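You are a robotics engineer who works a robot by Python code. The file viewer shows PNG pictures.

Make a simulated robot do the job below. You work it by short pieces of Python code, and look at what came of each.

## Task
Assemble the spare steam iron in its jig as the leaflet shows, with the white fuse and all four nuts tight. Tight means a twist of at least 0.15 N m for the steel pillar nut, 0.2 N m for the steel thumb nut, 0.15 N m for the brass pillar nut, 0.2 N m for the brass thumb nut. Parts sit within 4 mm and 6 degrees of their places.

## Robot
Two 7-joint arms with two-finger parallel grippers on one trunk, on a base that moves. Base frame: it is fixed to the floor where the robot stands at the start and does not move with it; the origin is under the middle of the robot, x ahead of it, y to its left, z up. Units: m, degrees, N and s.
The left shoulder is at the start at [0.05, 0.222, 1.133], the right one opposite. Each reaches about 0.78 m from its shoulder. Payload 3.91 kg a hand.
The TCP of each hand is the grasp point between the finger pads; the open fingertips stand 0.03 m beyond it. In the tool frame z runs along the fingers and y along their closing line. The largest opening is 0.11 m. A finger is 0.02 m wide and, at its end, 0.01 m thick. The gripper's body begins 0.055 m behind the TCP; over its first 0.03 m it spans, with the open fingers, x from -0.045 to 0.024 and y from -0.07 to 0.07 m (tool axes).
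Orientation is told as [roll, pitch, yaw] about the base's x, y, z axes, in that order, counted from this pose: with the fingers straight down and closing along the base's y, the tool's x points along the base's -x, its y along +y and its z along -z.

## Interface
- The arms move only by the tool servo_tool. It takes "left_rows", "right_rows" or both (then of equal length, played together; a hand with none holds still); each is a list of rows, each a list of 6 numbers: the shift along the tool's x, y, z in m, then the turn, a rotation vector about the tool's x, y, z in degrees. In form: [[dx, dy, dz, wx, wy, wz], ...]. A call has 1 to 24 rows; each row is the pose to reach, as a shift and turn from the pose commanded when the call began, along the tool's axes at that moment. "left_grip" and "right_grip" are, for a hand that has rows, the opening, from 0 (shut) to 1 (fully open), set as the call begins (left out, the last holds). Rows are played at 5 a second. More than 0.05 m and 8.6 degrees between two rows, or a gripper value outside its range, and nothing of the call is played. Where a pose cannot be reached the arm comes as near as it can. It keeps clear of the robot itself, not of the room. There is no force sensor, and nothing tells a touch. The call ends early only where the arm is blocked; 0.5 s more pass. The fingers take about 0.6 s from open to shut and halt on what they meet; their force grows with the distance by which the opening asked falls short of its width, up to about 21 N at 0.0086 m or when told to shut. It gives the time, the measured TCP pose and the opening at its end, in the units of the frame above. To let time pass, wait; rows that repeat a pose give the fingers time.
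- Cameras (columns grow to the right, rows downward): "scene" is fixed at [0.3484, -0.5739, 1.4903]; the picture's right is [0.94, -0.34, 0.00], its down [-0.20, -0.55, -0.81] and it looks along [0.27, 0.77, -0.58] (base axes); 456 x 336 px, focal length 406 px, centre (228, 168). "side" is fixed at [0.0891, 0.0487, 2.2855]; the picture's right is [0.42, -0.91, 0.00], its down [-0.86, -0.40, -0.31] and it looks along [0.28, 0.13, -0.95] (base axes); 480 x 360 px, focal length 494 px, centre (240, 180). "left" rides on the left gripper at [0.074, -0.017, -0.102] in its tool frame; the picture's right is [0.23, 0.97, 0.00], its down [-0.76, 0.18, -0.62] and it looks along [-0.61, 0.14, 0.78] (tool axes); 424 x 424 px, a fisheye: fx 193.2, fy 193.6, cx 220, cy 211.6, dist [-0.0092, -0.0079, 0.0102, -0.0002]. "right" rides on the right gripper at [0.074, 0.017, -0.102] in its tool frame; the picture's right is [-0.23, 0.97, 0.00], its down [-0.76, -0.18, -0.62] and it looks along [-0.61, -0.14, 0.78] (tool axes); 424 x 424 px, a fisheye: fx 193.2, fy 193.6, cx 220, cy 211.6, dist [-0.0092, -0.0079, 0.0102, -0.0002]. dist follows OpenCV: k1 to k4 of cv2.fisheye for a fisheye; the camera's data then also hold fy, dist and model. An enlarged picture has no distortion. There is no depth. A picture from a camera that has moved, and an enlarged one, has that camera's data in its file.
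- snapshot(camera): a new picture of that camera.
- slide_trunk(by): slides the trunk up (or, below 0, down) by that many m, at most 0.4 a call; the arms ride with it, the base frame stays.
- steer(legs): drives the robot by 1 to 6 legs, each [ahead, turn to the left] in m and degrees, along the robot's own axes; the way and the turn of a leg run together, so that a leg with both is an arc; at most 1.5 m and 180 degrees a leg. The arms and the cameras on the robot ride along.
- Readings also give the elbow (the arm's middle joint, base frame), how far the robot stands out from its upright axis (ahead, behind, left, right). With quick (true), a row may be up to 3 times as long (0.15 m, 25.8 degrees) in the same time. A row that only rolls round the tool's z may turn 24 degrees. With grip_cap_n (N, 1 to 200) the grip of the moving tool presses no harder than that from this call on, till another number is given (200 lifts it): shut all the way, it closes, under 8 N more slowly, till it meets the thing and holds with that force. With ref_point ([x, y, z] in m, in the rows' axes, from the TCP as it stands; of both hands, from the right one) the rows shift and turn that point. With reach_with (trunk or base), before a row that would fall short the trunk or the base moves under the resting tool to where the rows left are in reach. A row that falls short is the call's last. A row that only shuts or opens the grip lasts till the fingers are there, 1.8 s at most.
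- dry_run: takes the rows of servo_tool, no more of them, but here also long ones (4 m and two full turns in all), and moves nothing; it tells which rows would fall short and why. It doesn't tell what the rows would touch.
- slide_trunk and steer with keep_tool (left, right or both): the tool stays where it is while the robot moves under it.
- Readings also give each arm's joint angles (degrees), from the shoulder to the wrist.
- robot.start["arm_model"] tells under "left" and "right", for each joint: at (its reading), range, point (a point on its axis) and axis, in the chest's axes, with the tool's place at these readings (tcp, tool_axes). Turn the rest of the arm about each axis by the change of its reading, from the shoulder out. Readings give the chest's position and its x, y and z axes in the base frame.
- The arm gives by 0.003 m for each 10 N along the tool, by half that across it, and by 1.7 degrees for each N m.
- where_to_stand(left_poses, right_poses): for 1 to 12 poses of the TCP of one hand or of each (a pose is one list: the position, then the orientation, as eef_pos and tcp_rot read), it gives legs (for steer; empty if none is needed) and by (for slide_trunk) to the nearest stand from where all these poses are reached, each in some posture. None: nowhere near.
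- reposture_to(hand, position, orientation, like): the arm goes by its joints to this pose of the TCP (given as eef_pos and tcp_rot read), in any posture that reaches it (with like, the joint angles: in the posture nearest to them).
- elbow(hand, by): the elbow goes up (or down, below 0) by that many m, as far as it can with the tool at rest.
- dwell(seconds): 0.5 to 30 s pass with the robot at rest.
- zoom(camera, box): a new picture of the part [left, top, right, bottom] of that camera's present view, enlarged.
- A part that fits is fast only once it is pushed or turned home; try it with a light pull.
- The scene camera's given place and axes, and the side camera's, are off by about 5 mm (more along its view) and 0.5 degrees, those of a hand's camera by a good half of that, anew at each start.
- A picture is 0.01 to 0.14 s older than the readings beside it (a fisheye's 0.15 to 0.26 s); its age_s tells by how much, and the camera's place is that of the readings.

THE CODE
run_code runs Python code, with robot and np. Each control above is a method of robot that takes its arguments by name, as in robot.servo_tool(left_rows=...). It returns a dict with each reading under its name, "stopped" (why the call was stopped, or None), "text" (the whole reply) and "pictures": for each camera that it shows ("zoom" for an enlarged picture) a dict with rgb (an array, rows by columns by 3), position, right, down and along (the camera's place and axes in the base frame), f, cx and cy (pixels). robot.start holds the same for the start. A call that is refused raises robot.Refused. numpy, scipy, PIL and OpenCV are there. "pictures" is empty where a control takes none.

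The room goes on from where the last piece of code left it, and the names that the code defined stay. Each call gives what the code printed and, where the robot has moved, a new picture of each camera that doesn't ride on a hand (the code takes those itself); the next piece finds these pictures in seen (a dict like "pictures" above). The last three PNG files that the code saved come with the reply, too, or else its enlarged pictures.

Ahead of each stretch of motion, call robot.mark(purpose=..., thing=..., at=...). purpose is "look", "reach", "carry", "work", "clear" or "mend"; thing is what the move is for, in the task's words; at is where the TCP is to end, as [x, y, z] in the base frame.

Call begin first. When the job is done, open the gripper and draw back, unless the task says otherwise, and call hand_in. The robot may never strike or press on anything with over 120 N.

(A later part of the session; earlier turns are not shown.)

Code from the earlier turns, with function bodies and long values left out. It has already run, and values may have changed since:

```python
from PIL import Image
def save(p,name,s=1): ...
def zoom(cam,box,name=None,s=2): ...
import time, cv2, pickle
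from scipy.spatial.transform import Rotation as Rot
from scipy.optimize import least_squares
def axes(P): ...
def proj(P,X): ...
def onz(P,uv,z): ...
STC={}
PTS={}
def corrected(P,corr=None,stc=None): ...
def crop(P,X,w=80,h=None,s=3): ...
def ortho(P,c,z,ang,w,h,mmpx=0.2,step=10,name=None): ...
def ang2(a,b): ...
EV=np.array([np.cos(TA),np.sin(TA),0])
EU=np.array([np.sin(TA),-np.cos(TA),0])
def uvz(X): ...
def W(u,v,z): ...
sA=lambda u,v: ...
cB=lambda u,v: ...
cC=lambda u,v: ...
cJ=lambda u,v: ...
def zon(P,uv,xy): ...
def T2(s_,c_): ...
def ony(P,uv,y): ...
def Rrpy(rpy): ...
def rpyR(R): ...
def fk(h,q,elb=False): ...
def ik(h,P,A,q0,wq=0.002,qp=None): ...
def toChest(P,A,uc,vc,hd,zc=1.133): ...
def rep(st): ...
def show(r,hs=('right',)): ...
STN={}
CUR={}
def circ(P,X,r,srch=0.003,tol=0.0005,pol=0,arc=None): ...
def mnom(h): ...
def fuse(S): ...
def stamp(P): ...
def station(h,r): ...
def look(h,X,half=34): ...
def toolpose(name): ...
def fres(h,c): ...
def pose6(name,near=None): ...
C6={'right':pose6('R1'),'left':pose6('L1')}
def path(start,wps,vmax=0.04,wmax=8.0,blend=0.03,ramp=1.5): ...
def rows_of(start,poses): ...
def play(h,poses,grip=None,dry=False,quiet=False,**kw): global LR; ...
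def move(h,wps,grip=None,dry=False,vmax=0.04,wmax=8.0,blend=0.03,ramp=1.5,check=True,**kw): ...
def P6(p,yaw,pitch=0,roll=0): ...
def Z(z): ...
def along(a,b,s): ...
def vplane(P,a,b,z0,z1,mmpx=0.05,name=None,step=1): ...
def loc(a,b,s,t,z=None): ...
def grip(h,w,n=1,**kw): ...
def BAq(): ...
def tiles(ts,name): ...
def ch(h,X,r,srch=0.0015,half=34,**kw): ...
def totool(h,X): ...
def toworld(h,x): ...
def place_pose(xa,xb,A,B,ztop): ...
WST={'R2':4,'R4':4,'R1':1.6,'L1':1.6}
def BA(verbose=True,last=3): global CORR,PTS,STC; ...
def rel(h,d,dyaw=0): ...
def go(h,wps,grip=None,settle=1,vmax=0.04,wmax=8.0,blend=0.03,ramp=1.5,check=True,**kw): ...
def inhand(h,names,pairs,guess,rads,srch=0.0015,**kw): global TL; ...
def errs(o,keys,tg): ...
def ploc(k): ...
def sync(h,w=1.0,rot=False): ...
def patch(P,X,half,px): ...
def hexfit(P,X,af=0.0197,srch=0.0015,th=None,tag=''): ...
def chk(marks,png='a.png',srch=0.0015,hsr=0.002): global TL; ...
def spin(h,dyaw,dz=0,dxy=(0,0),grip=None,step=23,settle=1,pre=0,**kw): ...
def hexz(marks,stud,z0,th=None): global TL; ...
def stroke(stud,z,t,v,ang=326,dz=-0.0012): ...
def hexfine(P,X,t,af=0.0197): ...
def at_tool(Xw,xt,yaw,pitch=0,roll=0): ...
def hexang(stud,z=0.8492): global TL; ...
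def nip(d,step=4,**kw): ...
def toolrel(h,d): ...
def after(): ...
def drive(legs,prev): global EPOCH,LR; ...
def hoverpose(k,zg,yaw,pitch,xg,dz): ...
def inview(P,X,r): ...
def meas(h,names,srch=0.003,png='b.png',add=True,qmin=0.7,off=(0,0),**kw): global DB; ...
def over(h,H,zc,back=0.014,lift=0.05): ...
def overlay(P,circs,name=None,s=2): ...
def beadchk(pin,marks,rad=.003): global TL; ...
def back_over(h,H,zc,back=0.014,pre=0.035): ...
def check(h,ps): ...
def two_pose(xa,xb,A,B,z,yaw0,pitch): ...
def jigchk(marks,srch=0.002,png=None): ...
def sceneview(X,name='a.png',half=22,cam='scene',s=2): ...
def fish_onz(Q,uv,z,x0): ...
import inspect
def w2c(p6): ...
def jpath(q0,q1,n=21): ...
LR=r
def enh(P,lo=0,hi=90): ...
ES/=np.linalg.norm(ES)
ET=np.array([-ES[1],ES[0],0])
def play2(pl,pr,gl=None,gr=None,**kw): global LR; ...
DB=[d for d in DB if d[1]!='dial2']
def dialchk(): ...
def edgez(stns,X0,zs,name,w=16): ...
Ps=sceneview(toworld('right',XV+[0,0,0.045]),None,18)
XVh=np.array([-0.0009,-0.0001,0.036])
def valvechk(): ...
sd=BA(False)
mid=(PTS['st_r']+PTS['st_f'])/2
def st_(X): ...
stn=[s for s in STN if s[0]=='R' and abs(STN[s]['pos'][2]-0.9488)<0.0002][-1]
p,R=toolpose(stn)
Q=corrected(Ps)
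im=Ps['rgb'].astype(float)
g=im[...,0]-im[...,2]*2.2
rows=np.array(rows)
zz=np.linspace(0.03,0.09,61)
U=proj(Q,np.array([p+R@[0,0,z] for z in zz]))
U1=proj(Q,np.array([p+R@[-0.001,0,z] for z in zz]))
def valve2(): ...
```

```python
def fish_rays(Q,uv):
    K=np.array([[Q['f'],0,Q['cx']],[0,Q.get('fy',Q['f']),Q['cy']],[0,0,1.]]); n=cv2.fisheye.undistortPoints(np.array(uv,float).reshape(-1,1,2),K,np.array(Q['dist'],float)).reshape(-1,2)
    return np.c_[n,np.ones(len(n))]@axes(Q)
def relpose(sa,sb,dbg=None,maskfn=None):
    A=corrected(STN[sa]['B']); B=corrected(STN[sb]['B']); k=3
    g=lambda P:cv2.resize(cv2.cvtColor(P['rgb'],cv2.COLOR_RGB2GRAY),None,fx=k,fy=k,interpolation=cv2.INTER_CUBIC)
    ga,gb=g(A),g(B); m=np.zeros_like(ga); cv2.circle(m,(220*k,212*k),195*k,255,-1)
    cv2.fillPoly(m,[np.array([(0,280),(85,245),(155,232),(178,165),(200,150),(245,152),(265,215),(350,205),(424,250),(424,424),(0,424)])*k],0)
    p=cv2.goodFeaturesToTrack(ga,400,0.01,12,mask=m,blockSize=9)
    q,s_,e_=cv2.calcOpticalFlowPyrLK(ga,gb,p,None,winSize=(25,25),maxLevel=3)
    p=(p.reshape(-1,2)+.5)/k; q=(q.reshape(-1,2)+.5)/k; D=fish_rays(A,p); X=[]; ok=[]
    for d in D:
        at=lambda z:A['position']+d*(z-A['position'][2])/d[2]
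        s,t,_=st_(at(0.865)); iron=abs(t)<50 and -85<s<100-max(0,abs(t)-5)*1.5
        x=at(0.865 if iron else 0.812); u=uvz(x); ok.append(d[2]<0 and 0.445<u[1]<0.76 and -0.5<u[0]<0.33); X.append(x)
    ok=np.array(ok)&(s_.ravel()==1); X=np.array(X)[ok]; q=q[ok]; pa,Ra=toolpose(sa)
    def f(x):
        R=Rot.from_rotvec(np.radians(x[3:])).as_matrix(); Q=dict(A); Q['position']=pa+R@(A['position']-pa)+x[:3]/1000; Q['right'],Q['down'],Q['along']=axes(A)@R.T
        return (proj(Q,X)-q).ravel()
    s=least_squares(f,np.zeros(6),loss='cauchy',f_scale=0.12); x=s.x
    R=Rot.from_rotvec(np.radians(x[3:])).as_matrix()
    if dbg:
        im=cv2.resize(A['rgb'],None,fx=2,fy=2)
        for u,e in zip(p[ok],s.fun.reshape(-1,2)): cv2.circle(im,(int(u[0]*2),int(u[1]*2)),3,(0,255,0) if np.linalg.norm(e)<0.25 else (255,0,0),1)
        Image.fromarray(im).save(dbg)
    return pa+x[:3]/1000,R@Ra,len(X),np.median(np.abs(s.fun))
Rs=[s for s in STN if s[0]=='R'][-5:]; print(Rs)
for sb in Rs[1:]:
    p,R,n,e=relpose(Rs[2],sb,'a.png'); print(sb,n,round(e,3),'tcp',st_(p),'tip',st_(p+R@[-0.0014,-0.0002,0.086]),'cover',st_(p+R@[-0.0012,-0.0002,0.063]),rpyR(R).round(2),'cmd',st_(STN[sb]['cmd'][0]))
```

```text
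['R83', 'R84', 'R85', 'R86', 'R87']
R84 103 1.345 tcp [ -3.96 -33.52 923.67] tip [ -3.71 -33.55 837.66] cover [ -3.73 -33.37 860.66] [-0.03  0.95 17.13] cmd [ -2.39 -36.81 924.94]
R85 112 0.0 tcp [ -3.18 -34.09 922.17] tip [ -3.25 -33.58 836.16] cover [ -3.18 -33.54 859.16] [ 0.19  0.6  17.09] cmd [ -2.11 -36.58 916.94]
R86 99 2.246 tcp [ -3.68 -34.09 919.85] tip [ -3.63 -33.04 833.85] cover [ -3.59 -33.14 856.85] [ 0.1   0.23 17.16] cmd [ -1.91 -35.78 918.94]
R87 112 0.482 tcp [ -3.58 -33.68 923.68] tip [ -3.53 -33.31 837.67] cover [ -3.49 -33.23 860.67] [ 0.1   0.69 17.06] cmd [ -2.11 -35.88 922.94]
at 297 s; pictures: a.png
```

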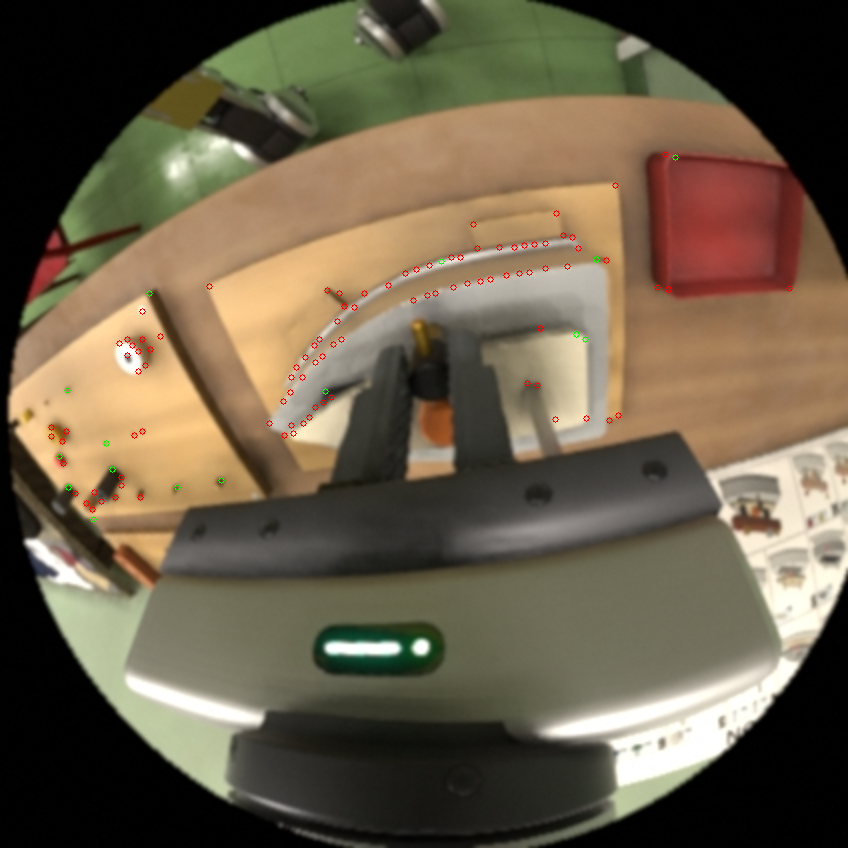

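```python
src=inspect.getsource(relpose).replace("g=lambda P:cv2.resize(cv2.cvtColor(P['rgb'],cv2.COLOR_RGB2GRAY),None,fx=k,fy=k,interpolation=cv2.INTER_CUBIC)","g=lambda P:hp(P,k)")
def hp(P,k):
    a=np.log(P['rgb'].astype(np.float32).mean(2)+4); a=cv2.GaussianBlur(a,(0,0),0.7)-cv2.GaussianBlur(a,(0,0),3.0)
    a=a/np.sqrt(cv2.GaussianBlur(a*a,(0,0),5)+0.02**2)
    return np.clip(cv2.resize(a,None,fx=k,fy=k,interpolation=cv2.INTER_CUBIC)*40+128,0,255).astype(np.uint8)
exec(src.replace("ga,400,0.01,12","ga,500,0.03,12").replace("winSize=(25,25),maxLevel=3","winSize=(27,27),maxLevel=2"))
for sb in Rs[1:]:
    p,R,n,e=relpose(Rs[2],sb,'a.png'); print(sb,n,round(e,3),'tcp',st_(p),'tip',st_(p+R@[-0.0014,-0.0002,0.086]),'cover',st_(p+R@[-0.0012,-0.0002,0.063]),rpyR(R).round(2),'cmd',st_(STN[sb]['cmd'][0]))
```

```text
R84 118 0.137 tcp [ -3.49 -34.   925.16] tip [ -3.65 -33.53 839.15] cover [ -3.55 -33.49 862.15] [ 0.24  0.62 17.07] cmd [ -2.39 -36.81 924.94]
R85 118 0.0 tcp [ -3.18 -34.09 922.17] tip [ -3.25 -33.58 836.16] cover [ -3.18 -33.54 859.16] [ 0.19  0.6  17.09] cmd [ -2.11 -36.58 916.94]
R86 118 0.085 tcp [ -2.77 -33.75 921.73] tip [ -3.1  -33.52 835.72] cover [ -2.96 -33.41 858.72] [ 0.36  0.78 17.12] cmd [ -1.91 -35.78 918.94]
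R87 118 0.161 tcp [ -3.06 -33.47 923.78] tip [ -3.03 -33.39 837.77] cover [ -2.98 -33.24 860.77] [ 0.11  0.88 17.06] cmd [ -2.11 -35.88 922.94]
at 297 s; pictures: a.png
```

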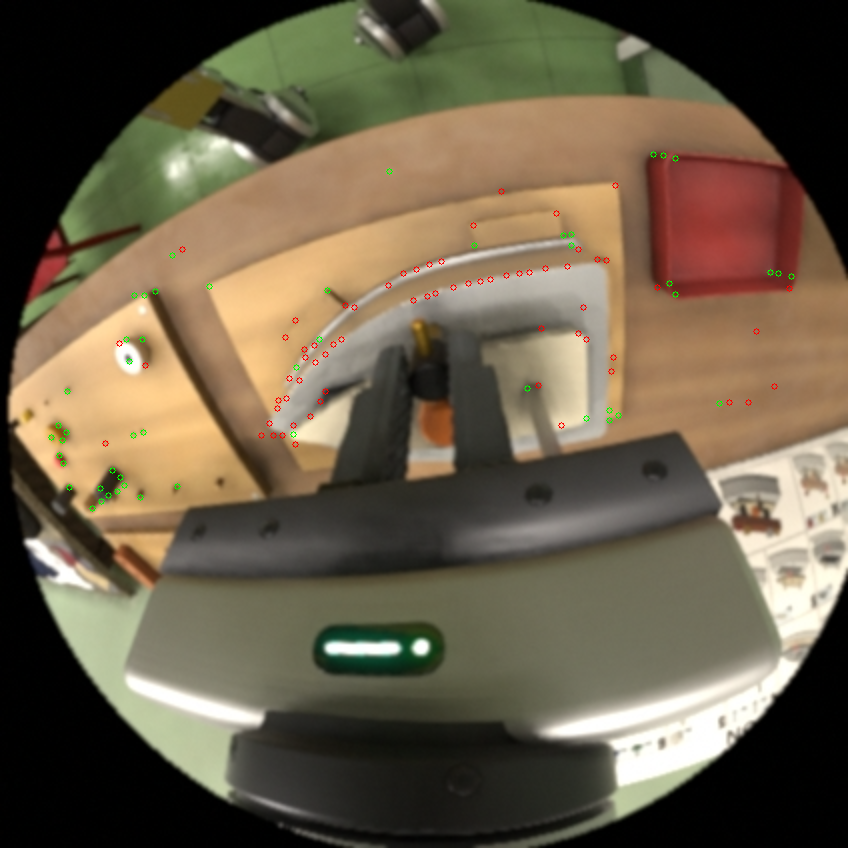

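```python
def peck(ds,dt,zc,up=0.0):
    a=rel('right',ES*ds+ET*dt+Z(up)); b=a.copy(); b[2]=zc
    ps=np.vstack([[a],path(a,[b],vmax=0.0015,ramp=0),[b]]); r=play('right',ps,quiet=True); sb=station('right',r)
    p,R,n,e=relpose('R85',sb); print(sb,n,round(e,3),'tcp',st_(p),'tip',st_(p+R@[-0.0014,-0.0002,0.086]),'cover',st_(p+R@[-0.0012,-0.0002,0.063]),rpyR(R).round(2),'cmd',st_(C6['right'][:3]),r['right_eef_pos'])
    return p
p=peck(0,-0.0013,0.9192)
```

```text
R88 118 0.124 tcp [ -3.25 -33.94 922.51] tip [ -3.03 -33.42 836.5 ] cover [ -3.03 -33.38 859.5 ] [-1.00e-02  5.80e-01  1.71e+01] cmd [ -2.11 -37.18 919.2 ] [0.4559, 0.361, 0.9222]
at 298 s; pictures: scene, side
```

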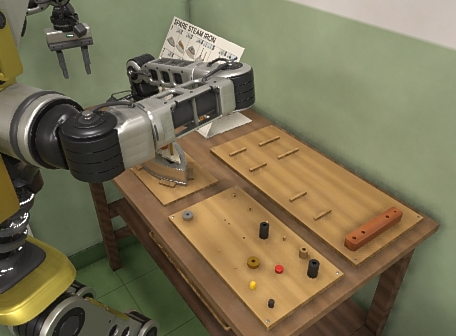

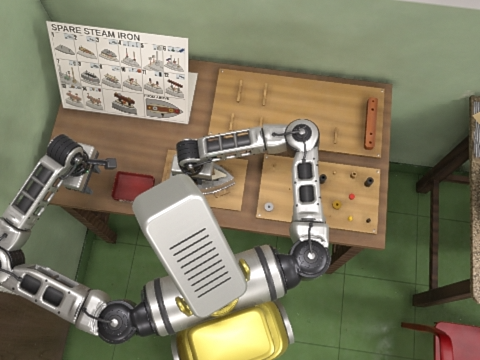

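```python
T=rel('right',ET*0.0004); T[2]=0.9215
r=play('right',[T,T,T],grip=0.023); sb=station('right',r)
p,R,n,e=relpose('R85',sb); print(sb,n,round(e,3),'tcp',st_(p),rpyR(R).round(2))
Pv=look('right',PTS['vh']+Z(0.012),30); overlay(Pv,[(toworld('right',XVh),0.0088,(0,255,255)),(toworld('right',[-0.0008,0,0.014]),0.0075,(0,255,255)),(PTS['vh'],0.0046,(0,255,0))],'a.png',2)
```

```text
t 298.7 stopped None base [0.14, 0.1149, 42.7] chest [0.1393, 0.1131, 1.1512]
  right [0.4557, 0.361, 0.922] [0.0, 0.7, 17.2] gap 0.023 q [91.0, 21.3, -98.4, 101.6, -90.0, 81.8, -74.2]
R89 118 0.126 tcp [ -3.06 -34.24 922.02] [-1.000e-02  6.300e-01  1.714e+01]
at 299 s; pictures: scene, side, a.png
```

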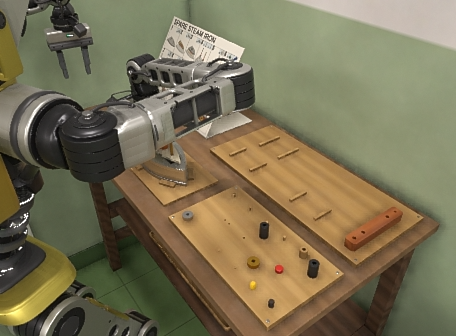

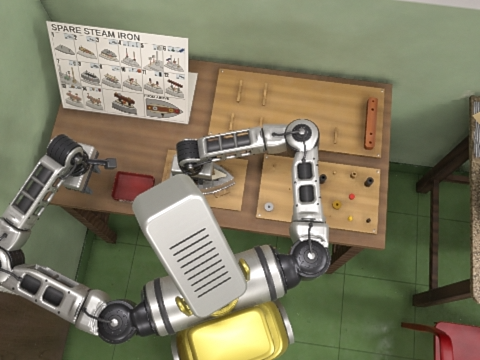

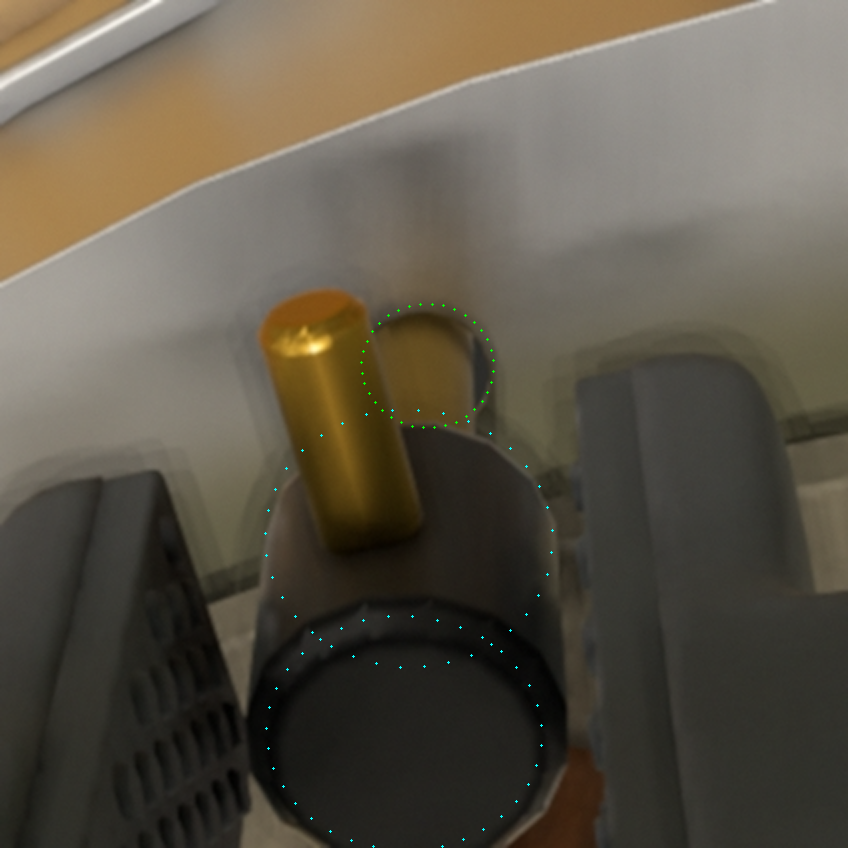

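```python
xt=np.array([-0.0009,0,0.086])
def tipped(dtip,lean,z):
    R=Rrpy(C6['right'][3:]); tip=C6['right'][:3]+R@xt+ES*dtip[0]+ET*dtip[1]
    w=np.cross([0,0,-1.],ES*lean[0]+ET*lean[1]); R2=Rot.from_rotvec(np.radians(w)).as_matrix()@R
    p=tip-R2@xt; p[2]=z; return np.r_[p,rpyR(R2)]
r=grip('right',0.0,1,quiet=True)
a=rel('right',Z(0.002)); b=tipped((0.001,0.0003),(1.6,1.2),0.9235); c=b.copy(); c[2]=0.919
ps=np.vstack([[a],path(a,[b],wmax=1.0,ramp=0),[b],path(b,[c],vmax=0.0015,ramp=0),[c]]); r=play('right',ps); sb=station('right',r)
p,R,n,e=relpose('R85',sb); print(sb,n,round(e,3),'tcp',st_(p),'tip',st_(p+R@xt),'cover',st_(p+R@[-0.0012,-0.0002,0.063]),rpyR(R).round(2),'cmd',st_(C6['right'][:3]),C6['right'][3:])
Pv=look('right',PTS['vh']+Z(0.012),30); save(Pv,'a.png',2)
```

```text
t 301.0 stopped None base [0.14, 0.1149, 42.7] chest [0.1391, 0.113, 1.1513]
  right [0.4532, 0.3621, 0.923] [-1.3, -0.7, 17.0] gap 0.0167 q [91.4, 19.8, -98.9, 101.0, -90.4, 83.0, -73.2]
R90 118 0.25 tcp [ -5.07 -34.89 922.3 ] tip [ -2.82 -33.32 836.34] cover [ -3.22 -33.2  859.34] [-1.5  -0.44 17.09] cmd [ -3.51 -38.28 919.  ] [-1.60842751 -0.2811719  17.59120662]
at 301 s; pictures: scene, side, a.png
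```

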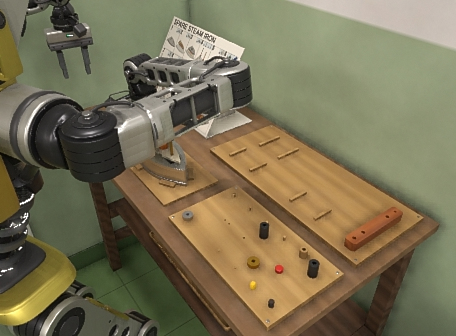

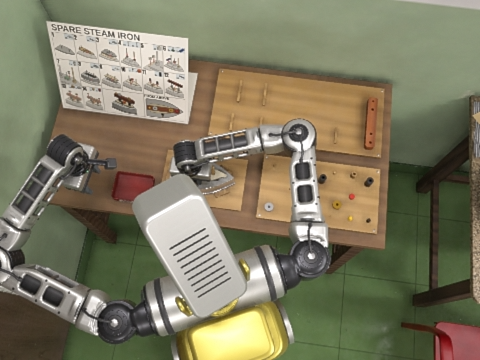

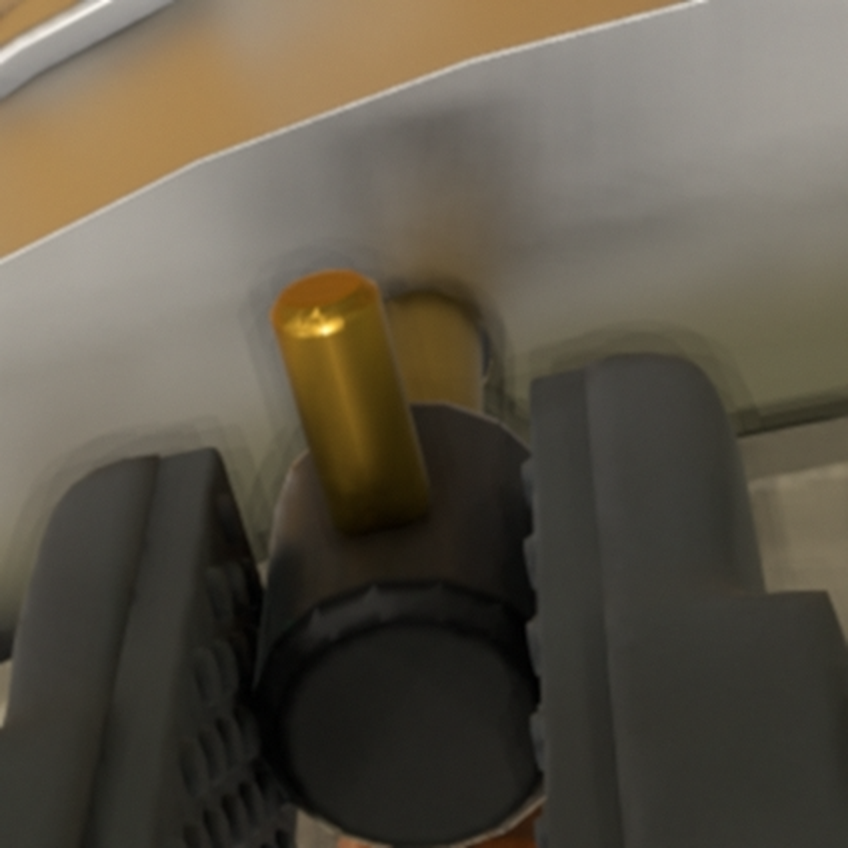

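```python
def setpose(sb,p,R):
    S=STN[sb]; t,M=mnom(S['h']); Rs_=R@S['Rf'].T; STC[sb]=np.r_[p+R@t-S['cp'],Rot.from_matrix(Rs_).as_rotvec()]
setpose(sb,p,R)
def stw(s,t,z): return np.r_[mid[:2],z]+ES*s+ET*t
c=stw(0.03,-0.048,0.8215)
Ph=look('right',c,22); Pz=sceneview(c,None,14)
ortho(Ph,c,0.8215,-72.8,30,30,0.04,2,'a.png'); ortho(Pz,c,0.8215,-72.8,30,30,0.04,2,'b.png')
print(st_(corrected(Ph)['position']),st_(corrected(Pz)['position']))
```

```text
[ -27.85 -108.47 1025.11] [ 865.71 -416.93 1490.86]
at 301 s; pictures: a.png, b.png
```

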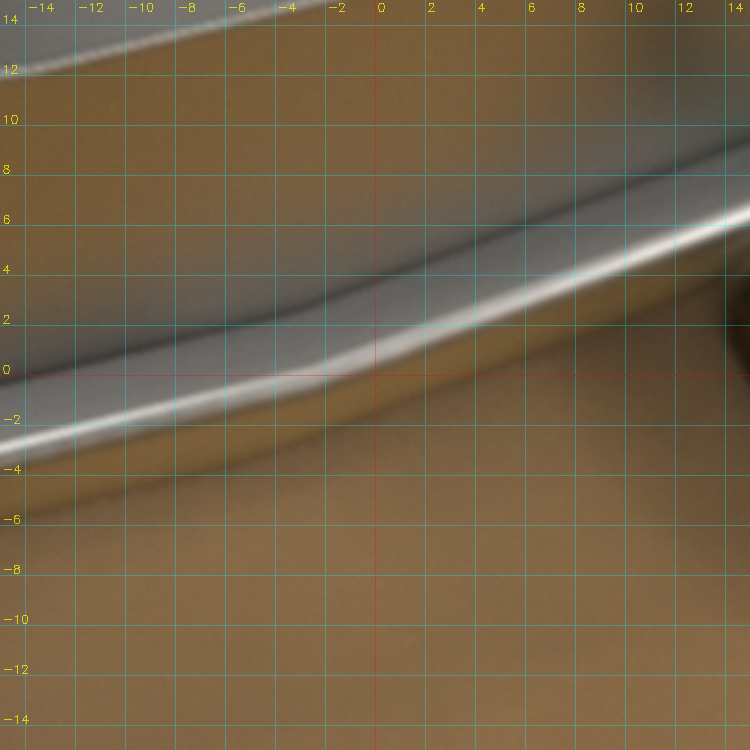

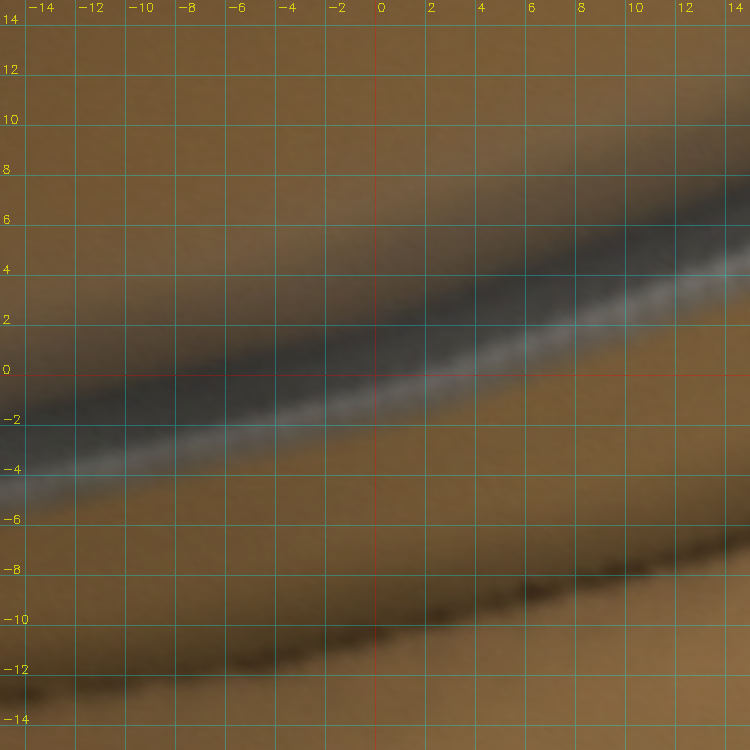

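```python
robot.mark(purpose='work',thing='steam valve',at=[float(x) for x in np.r_[PTS['q_near'][:2],0.915]])
a=tipped((-0.0006,-0.0002),(-1.2,-0.5),0.9195); b=a.copy(); b[2]=0.9135
ps=np.vstack([[a],path(a,[b],vmax=0.002,ramp=0),[b],[b]]); r=play('right',ps); sb=station('right',r)
def vrep(sb):
    p,R,n,e=relpose('R85',sb); setpose(sb,p,R); print(sb,n,round(e,3),'tcp',st_(p),'tip',st_(p+R@xt),rpyR(R).round(2),'cmd',st_(C6['right'][:3]),C6['right'][3:].round(2))
    Pv=look('right',toworld('right',[0,0,0.04]),30); overlay(Pv,[(toworld('right',XVh),0.0088,(0,255,255)),(toworld('right',[-0.0008,0,0.014]),0.0075,(0,255,255)),(PTS['vh'],0.0046,(0,255,0))],'a.png',2)
vrep(sb)
```

```text
t 302.3 stopped None base [0.14, 0.1149, 42.7] chest [0.1389, 0.1126, 1.1513]
  right [0.4554, 0.3613, 0.9203] [-0.5, -0.2, 17.1] gap 0.0167 q [91.0, 20.7, -98.8, 101.6, -90.9, 82.0, -73.4]
R91 118 0.187 tcp [ -3.51 -34.75 919.8 ] tip [ -2.93 -33.4  833.81] [-0.39 -0.3  17.09] cmd [ -2.31 -37.73 913.5 ] [-0.4   0.21 17.59]
at 302 s; pictures: scene, side, a.png
```

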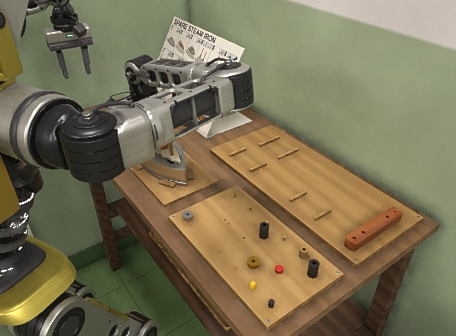

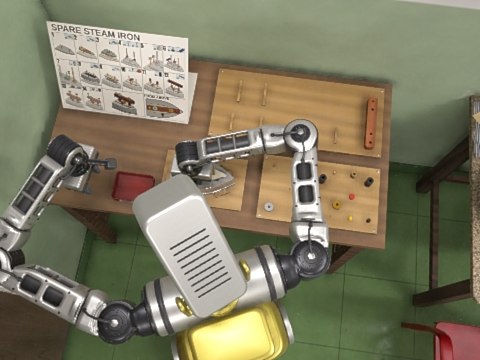

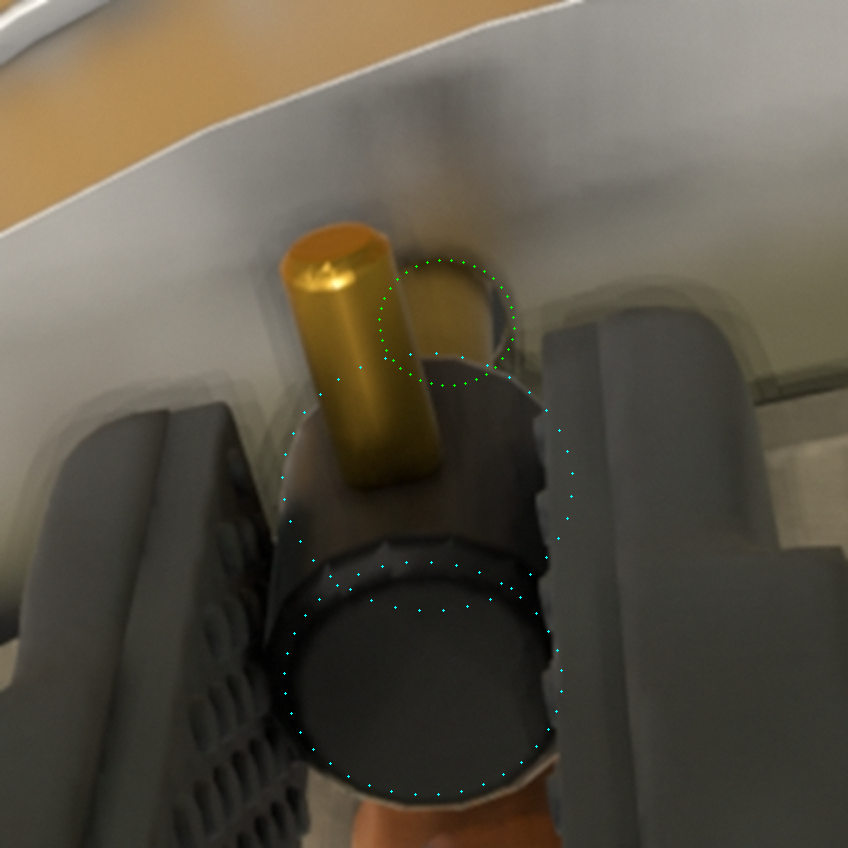

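```python
r=play('right',[rel('right',Z(-0.0013)),rel('right',Z(-0.0026)),rel('right',Z(-0.0026))]); sb=station('right',r); vrep(sb)
```

```text
t 303.1 stopped None base [0.14, 0.1149, 42.7] chest [0.139, 0.1128, 1.1512]
  right [0.4556, 0.3613, 0.9177] [-0.4, -0.4, 17.1] gap 0.0167 q [90.7, 20.7, -99.0, 101.7, -91.4, 81.7, -73.2]
R92 118 0.176 tcp [ -3.76 -34.75 917.91] tip [ -3.13 -33.45 831.92] [-0.42 -0.27 17.11] cmd [ -2.31 -37.73 910.9 ] [-0.4   0.21 17.59]
at 303 s; pictures: scene, side, a.png
```

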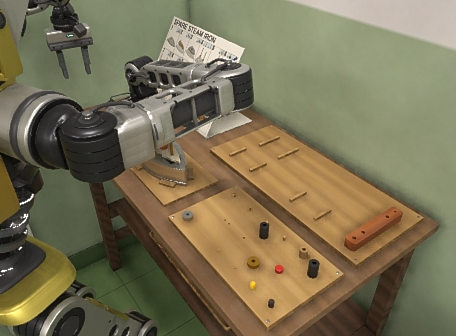

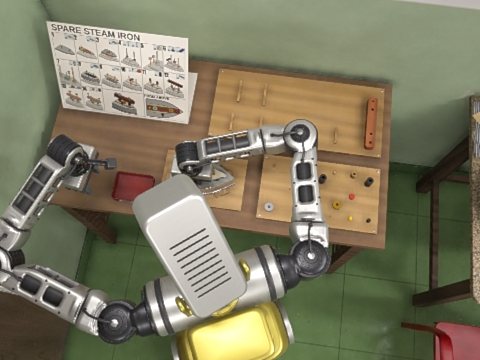

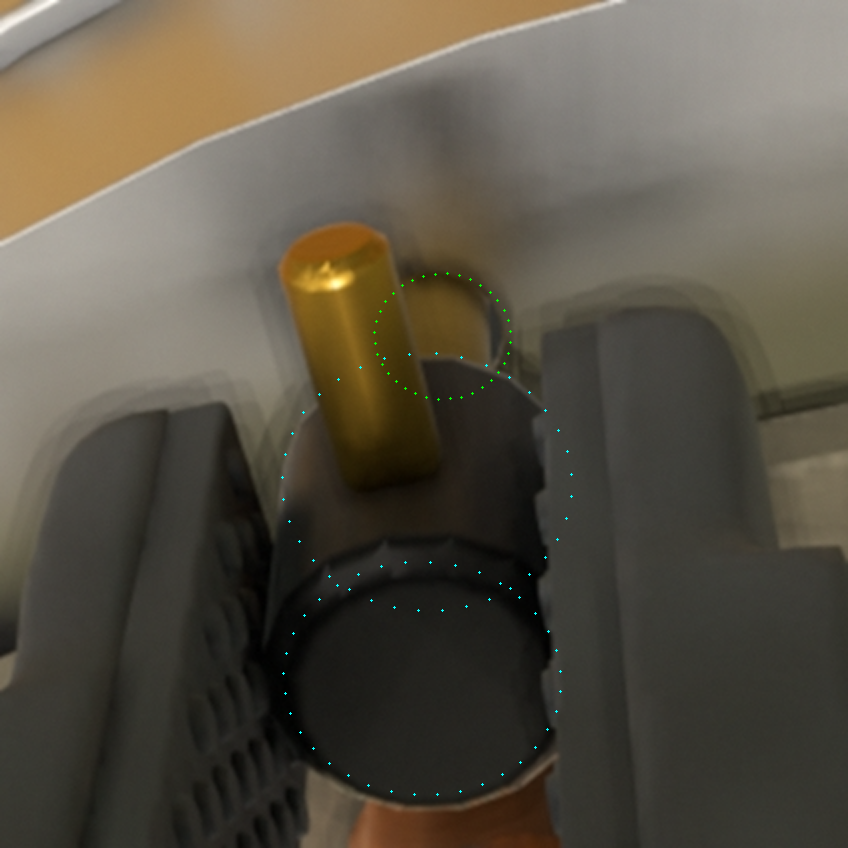

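```python
ps=path(C6['right'],[rel('right',Z(-0.006))],vmax=0.002,ramp=0); r=play('right',np.vstack([ps,ps[-1:]])); sb=station('right',r); vrep(sb)
```

```text
t 303.9 stopped None base [0.14, 0.1149, 42.7] chest [0.139, 0.1129, 1.1501]
  right [0.4542, 0.3617, 0.9125] [-0.5, -0.3, 17.1] gap 0.0169 q [90.3, 20.5, -99.2, 101.3, -91.6, 81.5, -73.4]
R93 118 0.259 tcp [ -3.42 -35.16 914.82] tip [ -3.06 -33.69 828.83] [-0.24 -0.38 17.12] cmd [ -2.31 -37.73 904.9 ] [-0.4   0.21 17.59]
at 304 s; pictures: scene, side, a.png
```

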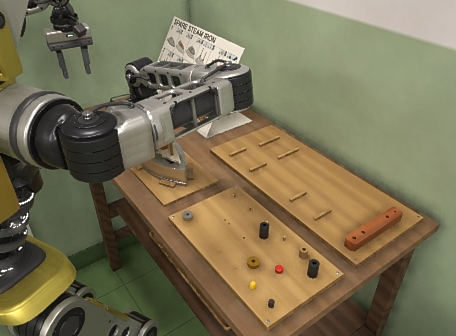

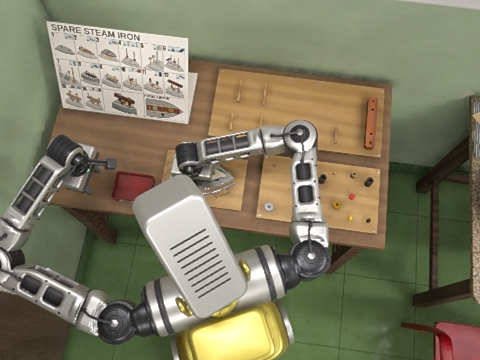

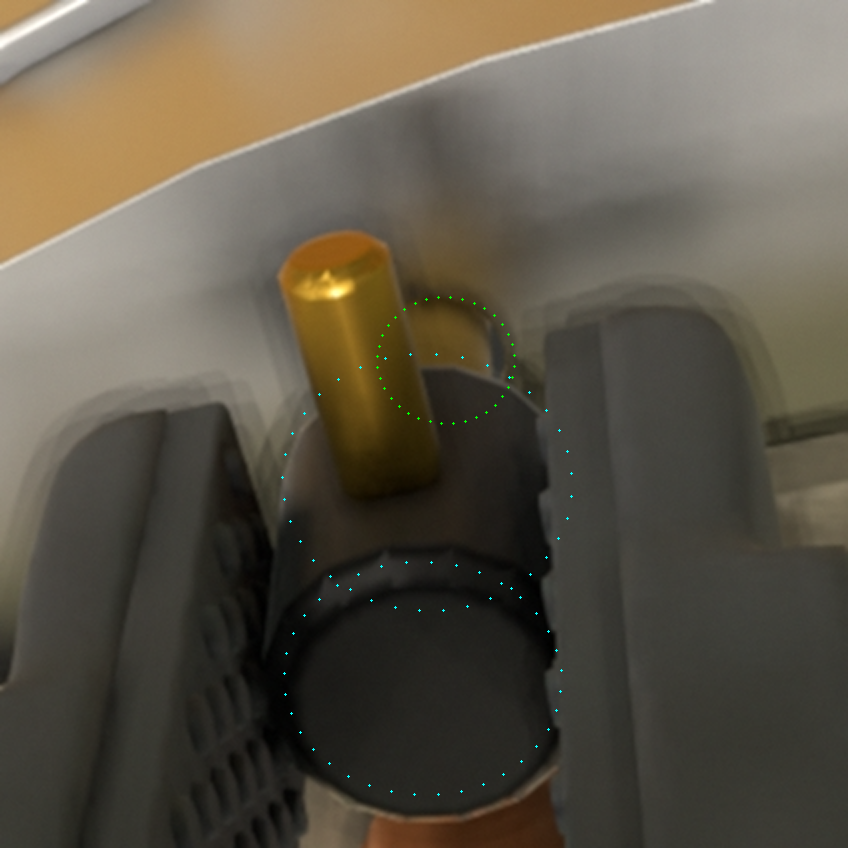

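```python
a=C6['right'].copy(); a[2]=0.913
r=play('right',[a],quiet=True)
b=a.copy(); b[2]=0.9365; b[:3]+=ET*0.0015; b[3:5]=[0,0.3]
r=play('right',np.vstack([[a],path(a,[b],vmax=0.012,ramp=0)]),grip=0.026,quiet=True)
r=grip('right',0.0,1); sb=station('right',r)
p,R,n,e=relpose('R85',sb); setpose(sb,p,R); print(n,e,st_(p),rpyR(R).round(2),st_(C6['right'][:3]))
def vnoz(tag):
    Pv=look('right',stw(-0.003,-0.043,0.880),22)
    overlay(Pv,[(stw(-0.003,-0.0331,0.8797),0.0088,(0,255,255)),(PTS['vh'],0.0046,(0,255,0))],tag,2)
vnoz('a.png')
```

```text
t 306.4 stopped None base [0.14, 0.1149, 42.7] chest [0.1398, 0.1137, 1.15]
  right [0.4559, 0.3616, 0.9369] [0.0, 0.3, 17.1] gap 0.0002 q [92.4, 21.3, -97.1, 101.8, -88.8, 83.5, -74.0]
118 0.4997999063965324 [ -3.86 -32.61 937.83] [-0.15  0.58 17.08] [ -2.31 -36.23 936.5 ]
at 306 s; pictures: scene, side, a.png
```

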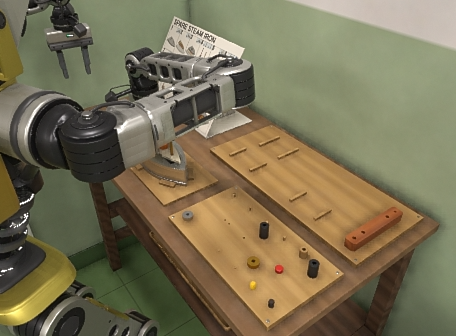

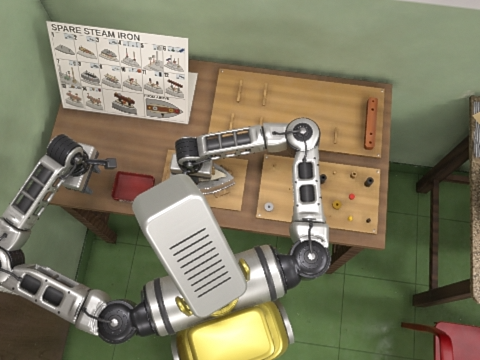

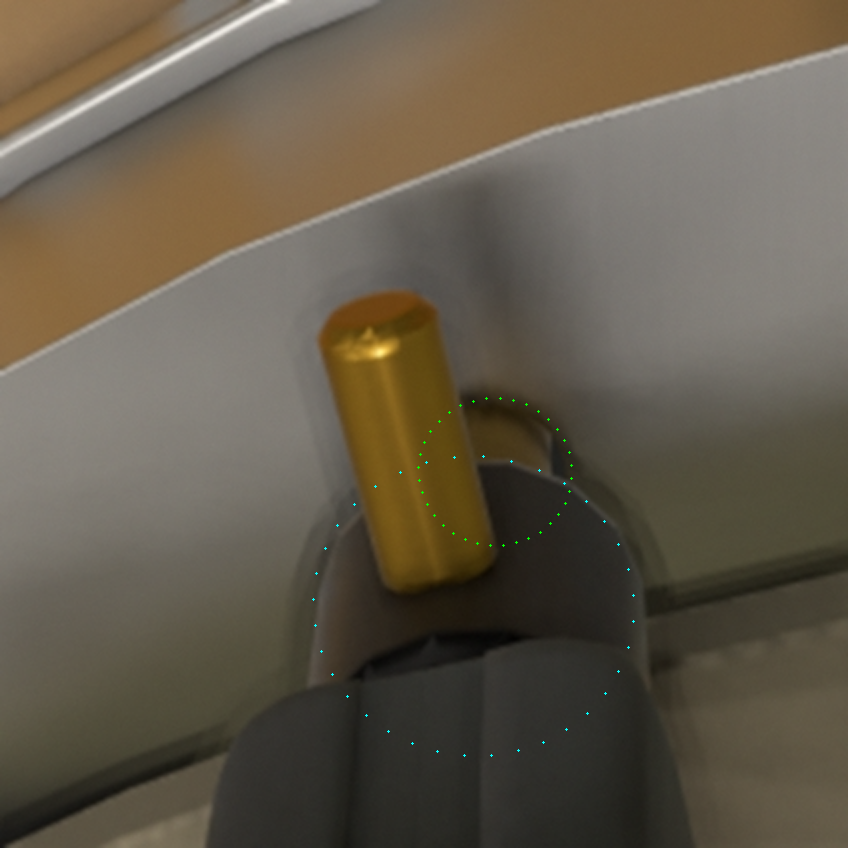

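```python
b=C6['right'].copy(); b[2]=0.917
ps=path(C6['right'],[b],vmax=0.004,ramp=1); r=play('right',np.vstack([ps,ps[-1:]])); sb=station('right',r)
p,R,n,e=relpose('R85',sb); setpose(sb,p,R); print(n,e,st_(p),rpyR(R).round(2),st_(C6['right'][:3]))
vnoz('a.png')
```

```text
t 308.0 stopped None base [0.14, 0.1149, 42.7] chest [0.1387, 0.1124, 1.1496]
  right [0.4561, 0.3615, 0.9329] [0.0, 0.2, 17.1] gap 0.0002 q [91.7, 21.1, -97.3, 101.3, -89.6, 83.1, -74.2]
118 0.24261216505868077 [ -4.61 -33.11 933.  ] [ 0.03  0.08 17.11] [ -2.31 -36.23 917.  ]
at 308 s; pictures: scene, side, a.png
```

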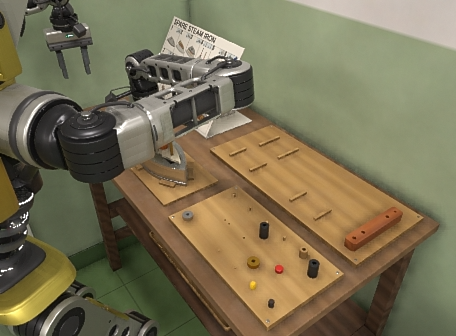

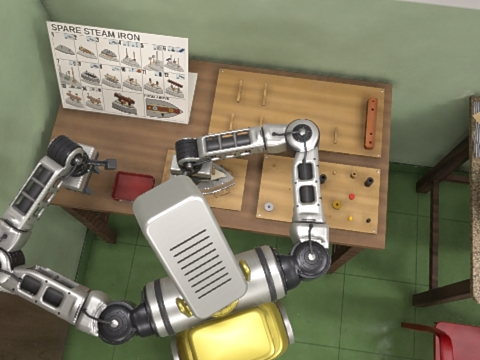

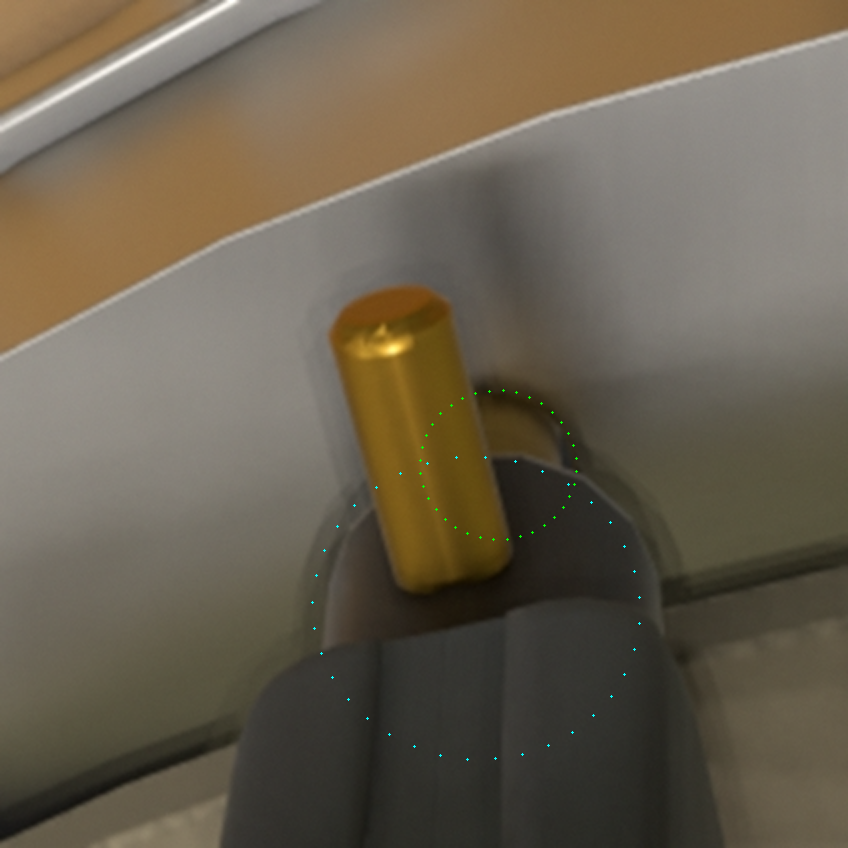

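```python
XS=np.array([0,0,0.015]); offA=np.array([-0.0016,-0.0003,0.0007])
def hov(k,xg,dz,yaw,off): 
    H=at_tool(PTS[k]+Z(dz),xg,yaw); H[:3]-=off; return H
Hs=hov('sp1',XS,0.022,17.4,offA)
a=C6['right'].copy(); a[2]=0.985; a[3:5]=0; b=P6(W(-0.1,0.55,0.99),17.4); c=Hs.copy(); c[2]=0.94; c[:3]-=EU*0.015
robot.mark(purpose='reach',thing='black spacer',at=[float(x) for x in PTS['sp1']+Z(0.015)])
r=play('right',path(C6['right'],[rel('right',Z(0.022))],vmax=0.012,ramp=0),quiet=True)
r=go('right',[a,b,c,Hs],grip=0.036,settle=2,blend=[0.02,0.04,0.04])
WST[CUR['right']]=3
v=jigchk(['sp1','sp2','tn_b','tn_s','A_nl','A_fl'],0.004,png='a.png'); print((totool('right',PTS['sp1'])*1000).round(2))
sceneview(stw(-0.003,-0.015,0.885),'b.png',16); sceneview(stw(-0.003,-0.015,0.885),'c.png',20,cam='side')
```

```text
t 312.1 stopped None base [0.14, 0.1149, 42.7] chest [0.1391, 0.114, 1.1478]
  right [0.6432, 0.0214, 0.8851] [0.3, 0.0, 17.1] gap 0.0359 q [84.1, 93.8, -99.6, 120.0, -97.3, 76.2, -127.3]
sp1 d [-0.61  0.48] r 4.55 q 0.75 
sp2 d [-0.49  0.31] r 4.42 q 1.0 
tn_b d [-0.66  0.41] r 4.26 q 1.0 
tn_s d [-0.76  0.69] r 4.3 q 1.0 
A_nl out of view
A_fl d [-0.49  0.93] r 3.23 q 0.85 
pose [ 0.6438  0.0209  0.885   0.263   0.0308 17.1621] true-cmd [-0.77 -0.15  0.49  0.26  0.03 -0.24]
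[ 0.83 -0.06 36.79]
at 312 s; pictures: scene, side, a.png, b.png, c.png
```

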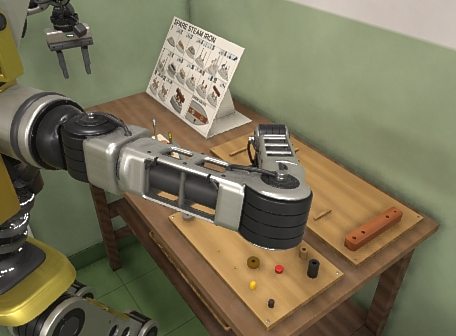

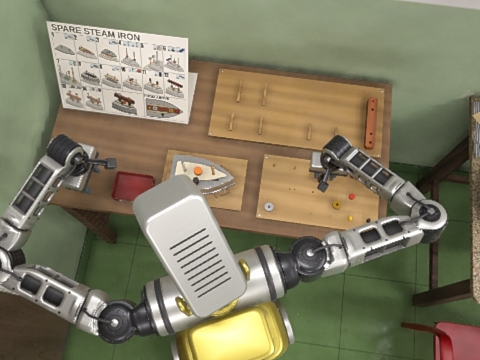

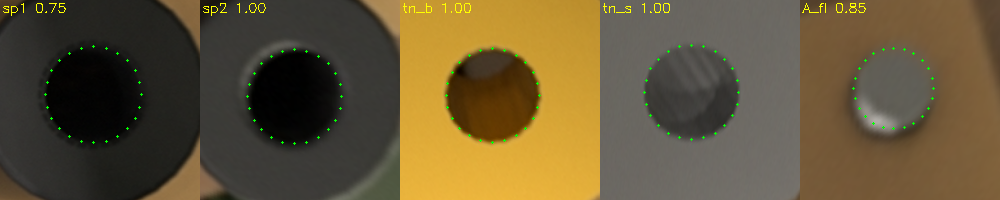

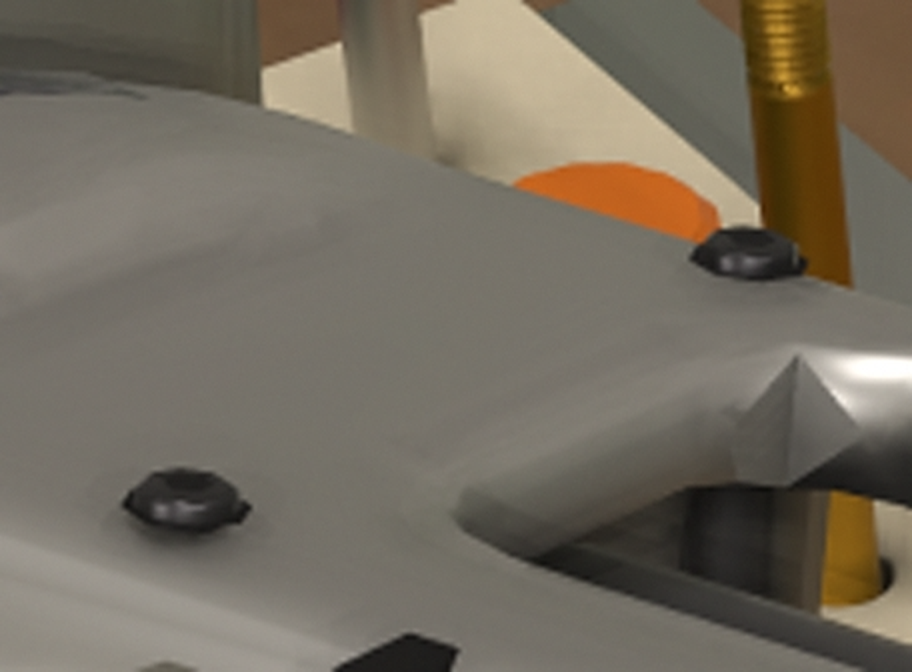

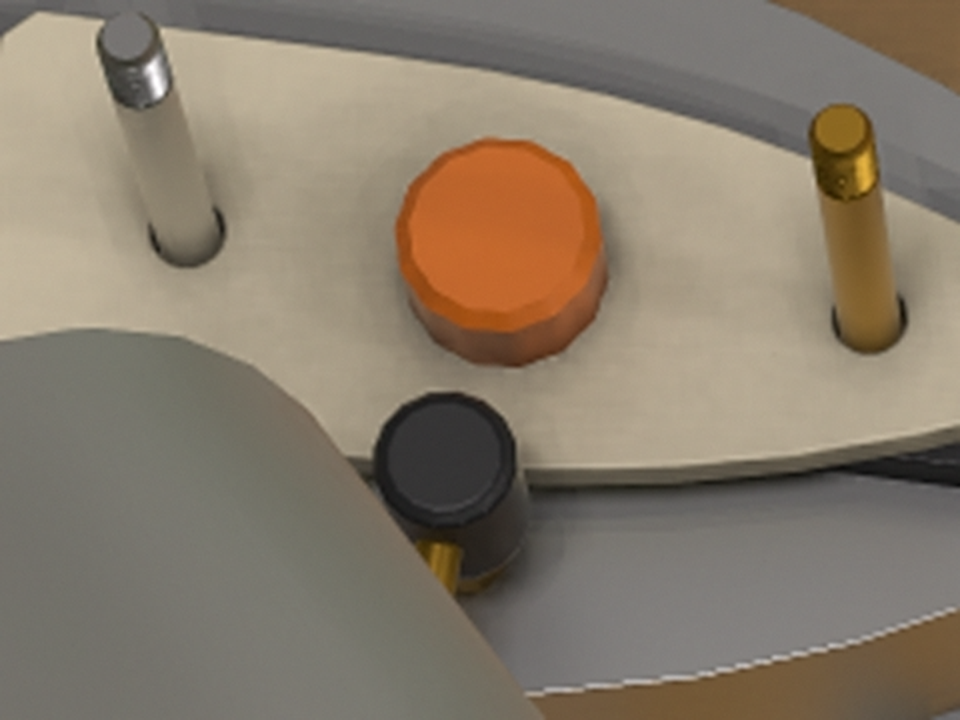

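```python
offJ=np.array([0.0024,0.0017,0.0004])
def pick(k,xg,rad,marks,lo=0,hi=110,q0=0.5):
    x=totool('right',PTS[k]); r=go('right',[toolrel('right',x-xg)],settle=0,vmax=0.012,quiet=True)
    r=grip('right',0.0,1); station('right',r); WST[CUR['right']]=3
    meas('right',marks,0.004,png=None); BAq()
    X0=toworld('right',xg); X0[2]=PTS[k][2]; P=enh(look('right',X0,24),lo,hi); X,rr,q,t=circ(P,X0,rad,0.002); x=totool('right',X); print('in hand',(x*1000).round(2),round(rr*1000,2),round(q,2))
    Image.fromarray(t).save('a.png'); return x
XS1=pick('sp1',XS,0.0046,['sp2','tn_b','tn_s','A_fl'])
assert np.abs(XS1-XS).max()<0.003 and 0.019<LR['right_finger_gap']<0.024
def tojig(xg,top,h,gap,yaw,zc):
    H=at_tool(np.r_[PTS[top][:2],0.9468+gap+h],xg,yaw); H[:3]-=offJ
    a=rel('right',Z(0.06)); b=P6(W(-0.07,0.58,zc),yaw); c=H.copy(); c[2]=zc; return H,[a,b,c,H]
H,wp=tojig(XS1,'top_s',0.035,0.005,17.5,1.02)
robot.mark(purpose='carry',thing='black spacer',at=[float(H[0]),float(H[1]),0.9255])
r=go('right',wp,settle=2,blend=[0.04,0.04,0.012]); WST[CUR['right']]=3
save(STN[CUR['right']]['B'],'b.png',2)
v=jigchk(['top_b','top_s','A_nl','tn_s','A_fl'],0.003,png='c.png')
print('spacer-pillar',((toworld('right',XS1+[0,0,0.035])-PTS['top_s'])*1000).round(2))
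```

```text
t 313.8 stopped None base [0.14, 0.1149, 42.7] chest [0.1391, 0.114, 1.1478]
  right [0.6439, 0.0201, 0.8637] [0.3, 0.0, 17.1] gap 0.02 q [81.5, 92.7, -101.6, 118.8, -99.4, 72.1, -126.8]
sp2 d [ 1.01 -0.9 ] r 4.42 q 0.9 
tn_b d [ 0.36 -0.57] r 4.28 q 1.0 
tn_s out of view
A_fl d [0.59 1.15] r 3.31 q 0.81 
in hand [1.200e-01 1.000e-02 1.477e+01] 4.85 0.71
t 317.4 stopped None base [0.14, 0.1149, 42.7] chest [0.1381, 0.1124, 1.1458]
  right [0.4757, 0.4109, 1.0016] [0.1, 0.0, 17.1] gap 0.02 q [95.7, 14.9, -88.8, 86.9, -84.7, 92.8, -82.1]
top_b d [-1.36  0.85] r 2.96 q 0.93 
top_s d [-2.16 -3.04] r 3.03 q 0.44 NO
A_nl d [-0.68  1.18] r 3.03 q 1.0 
tn_s d [-0.76  1.49] r 3.91 q 1.0 
A_fl d [-1.5   1.35] r 3.3 q 1.0 
pose [ 0.477   0.4101  1.0033  0.099  -0.1108 17.0673] true-cmd [ 2.66  2.37  2.16  0.1  -0.11 -0.43]
spacer-pillar [0.34 0.79 6.8 ]
at 317 s; pictures: scene, side, a.png, b.png, c.png
```

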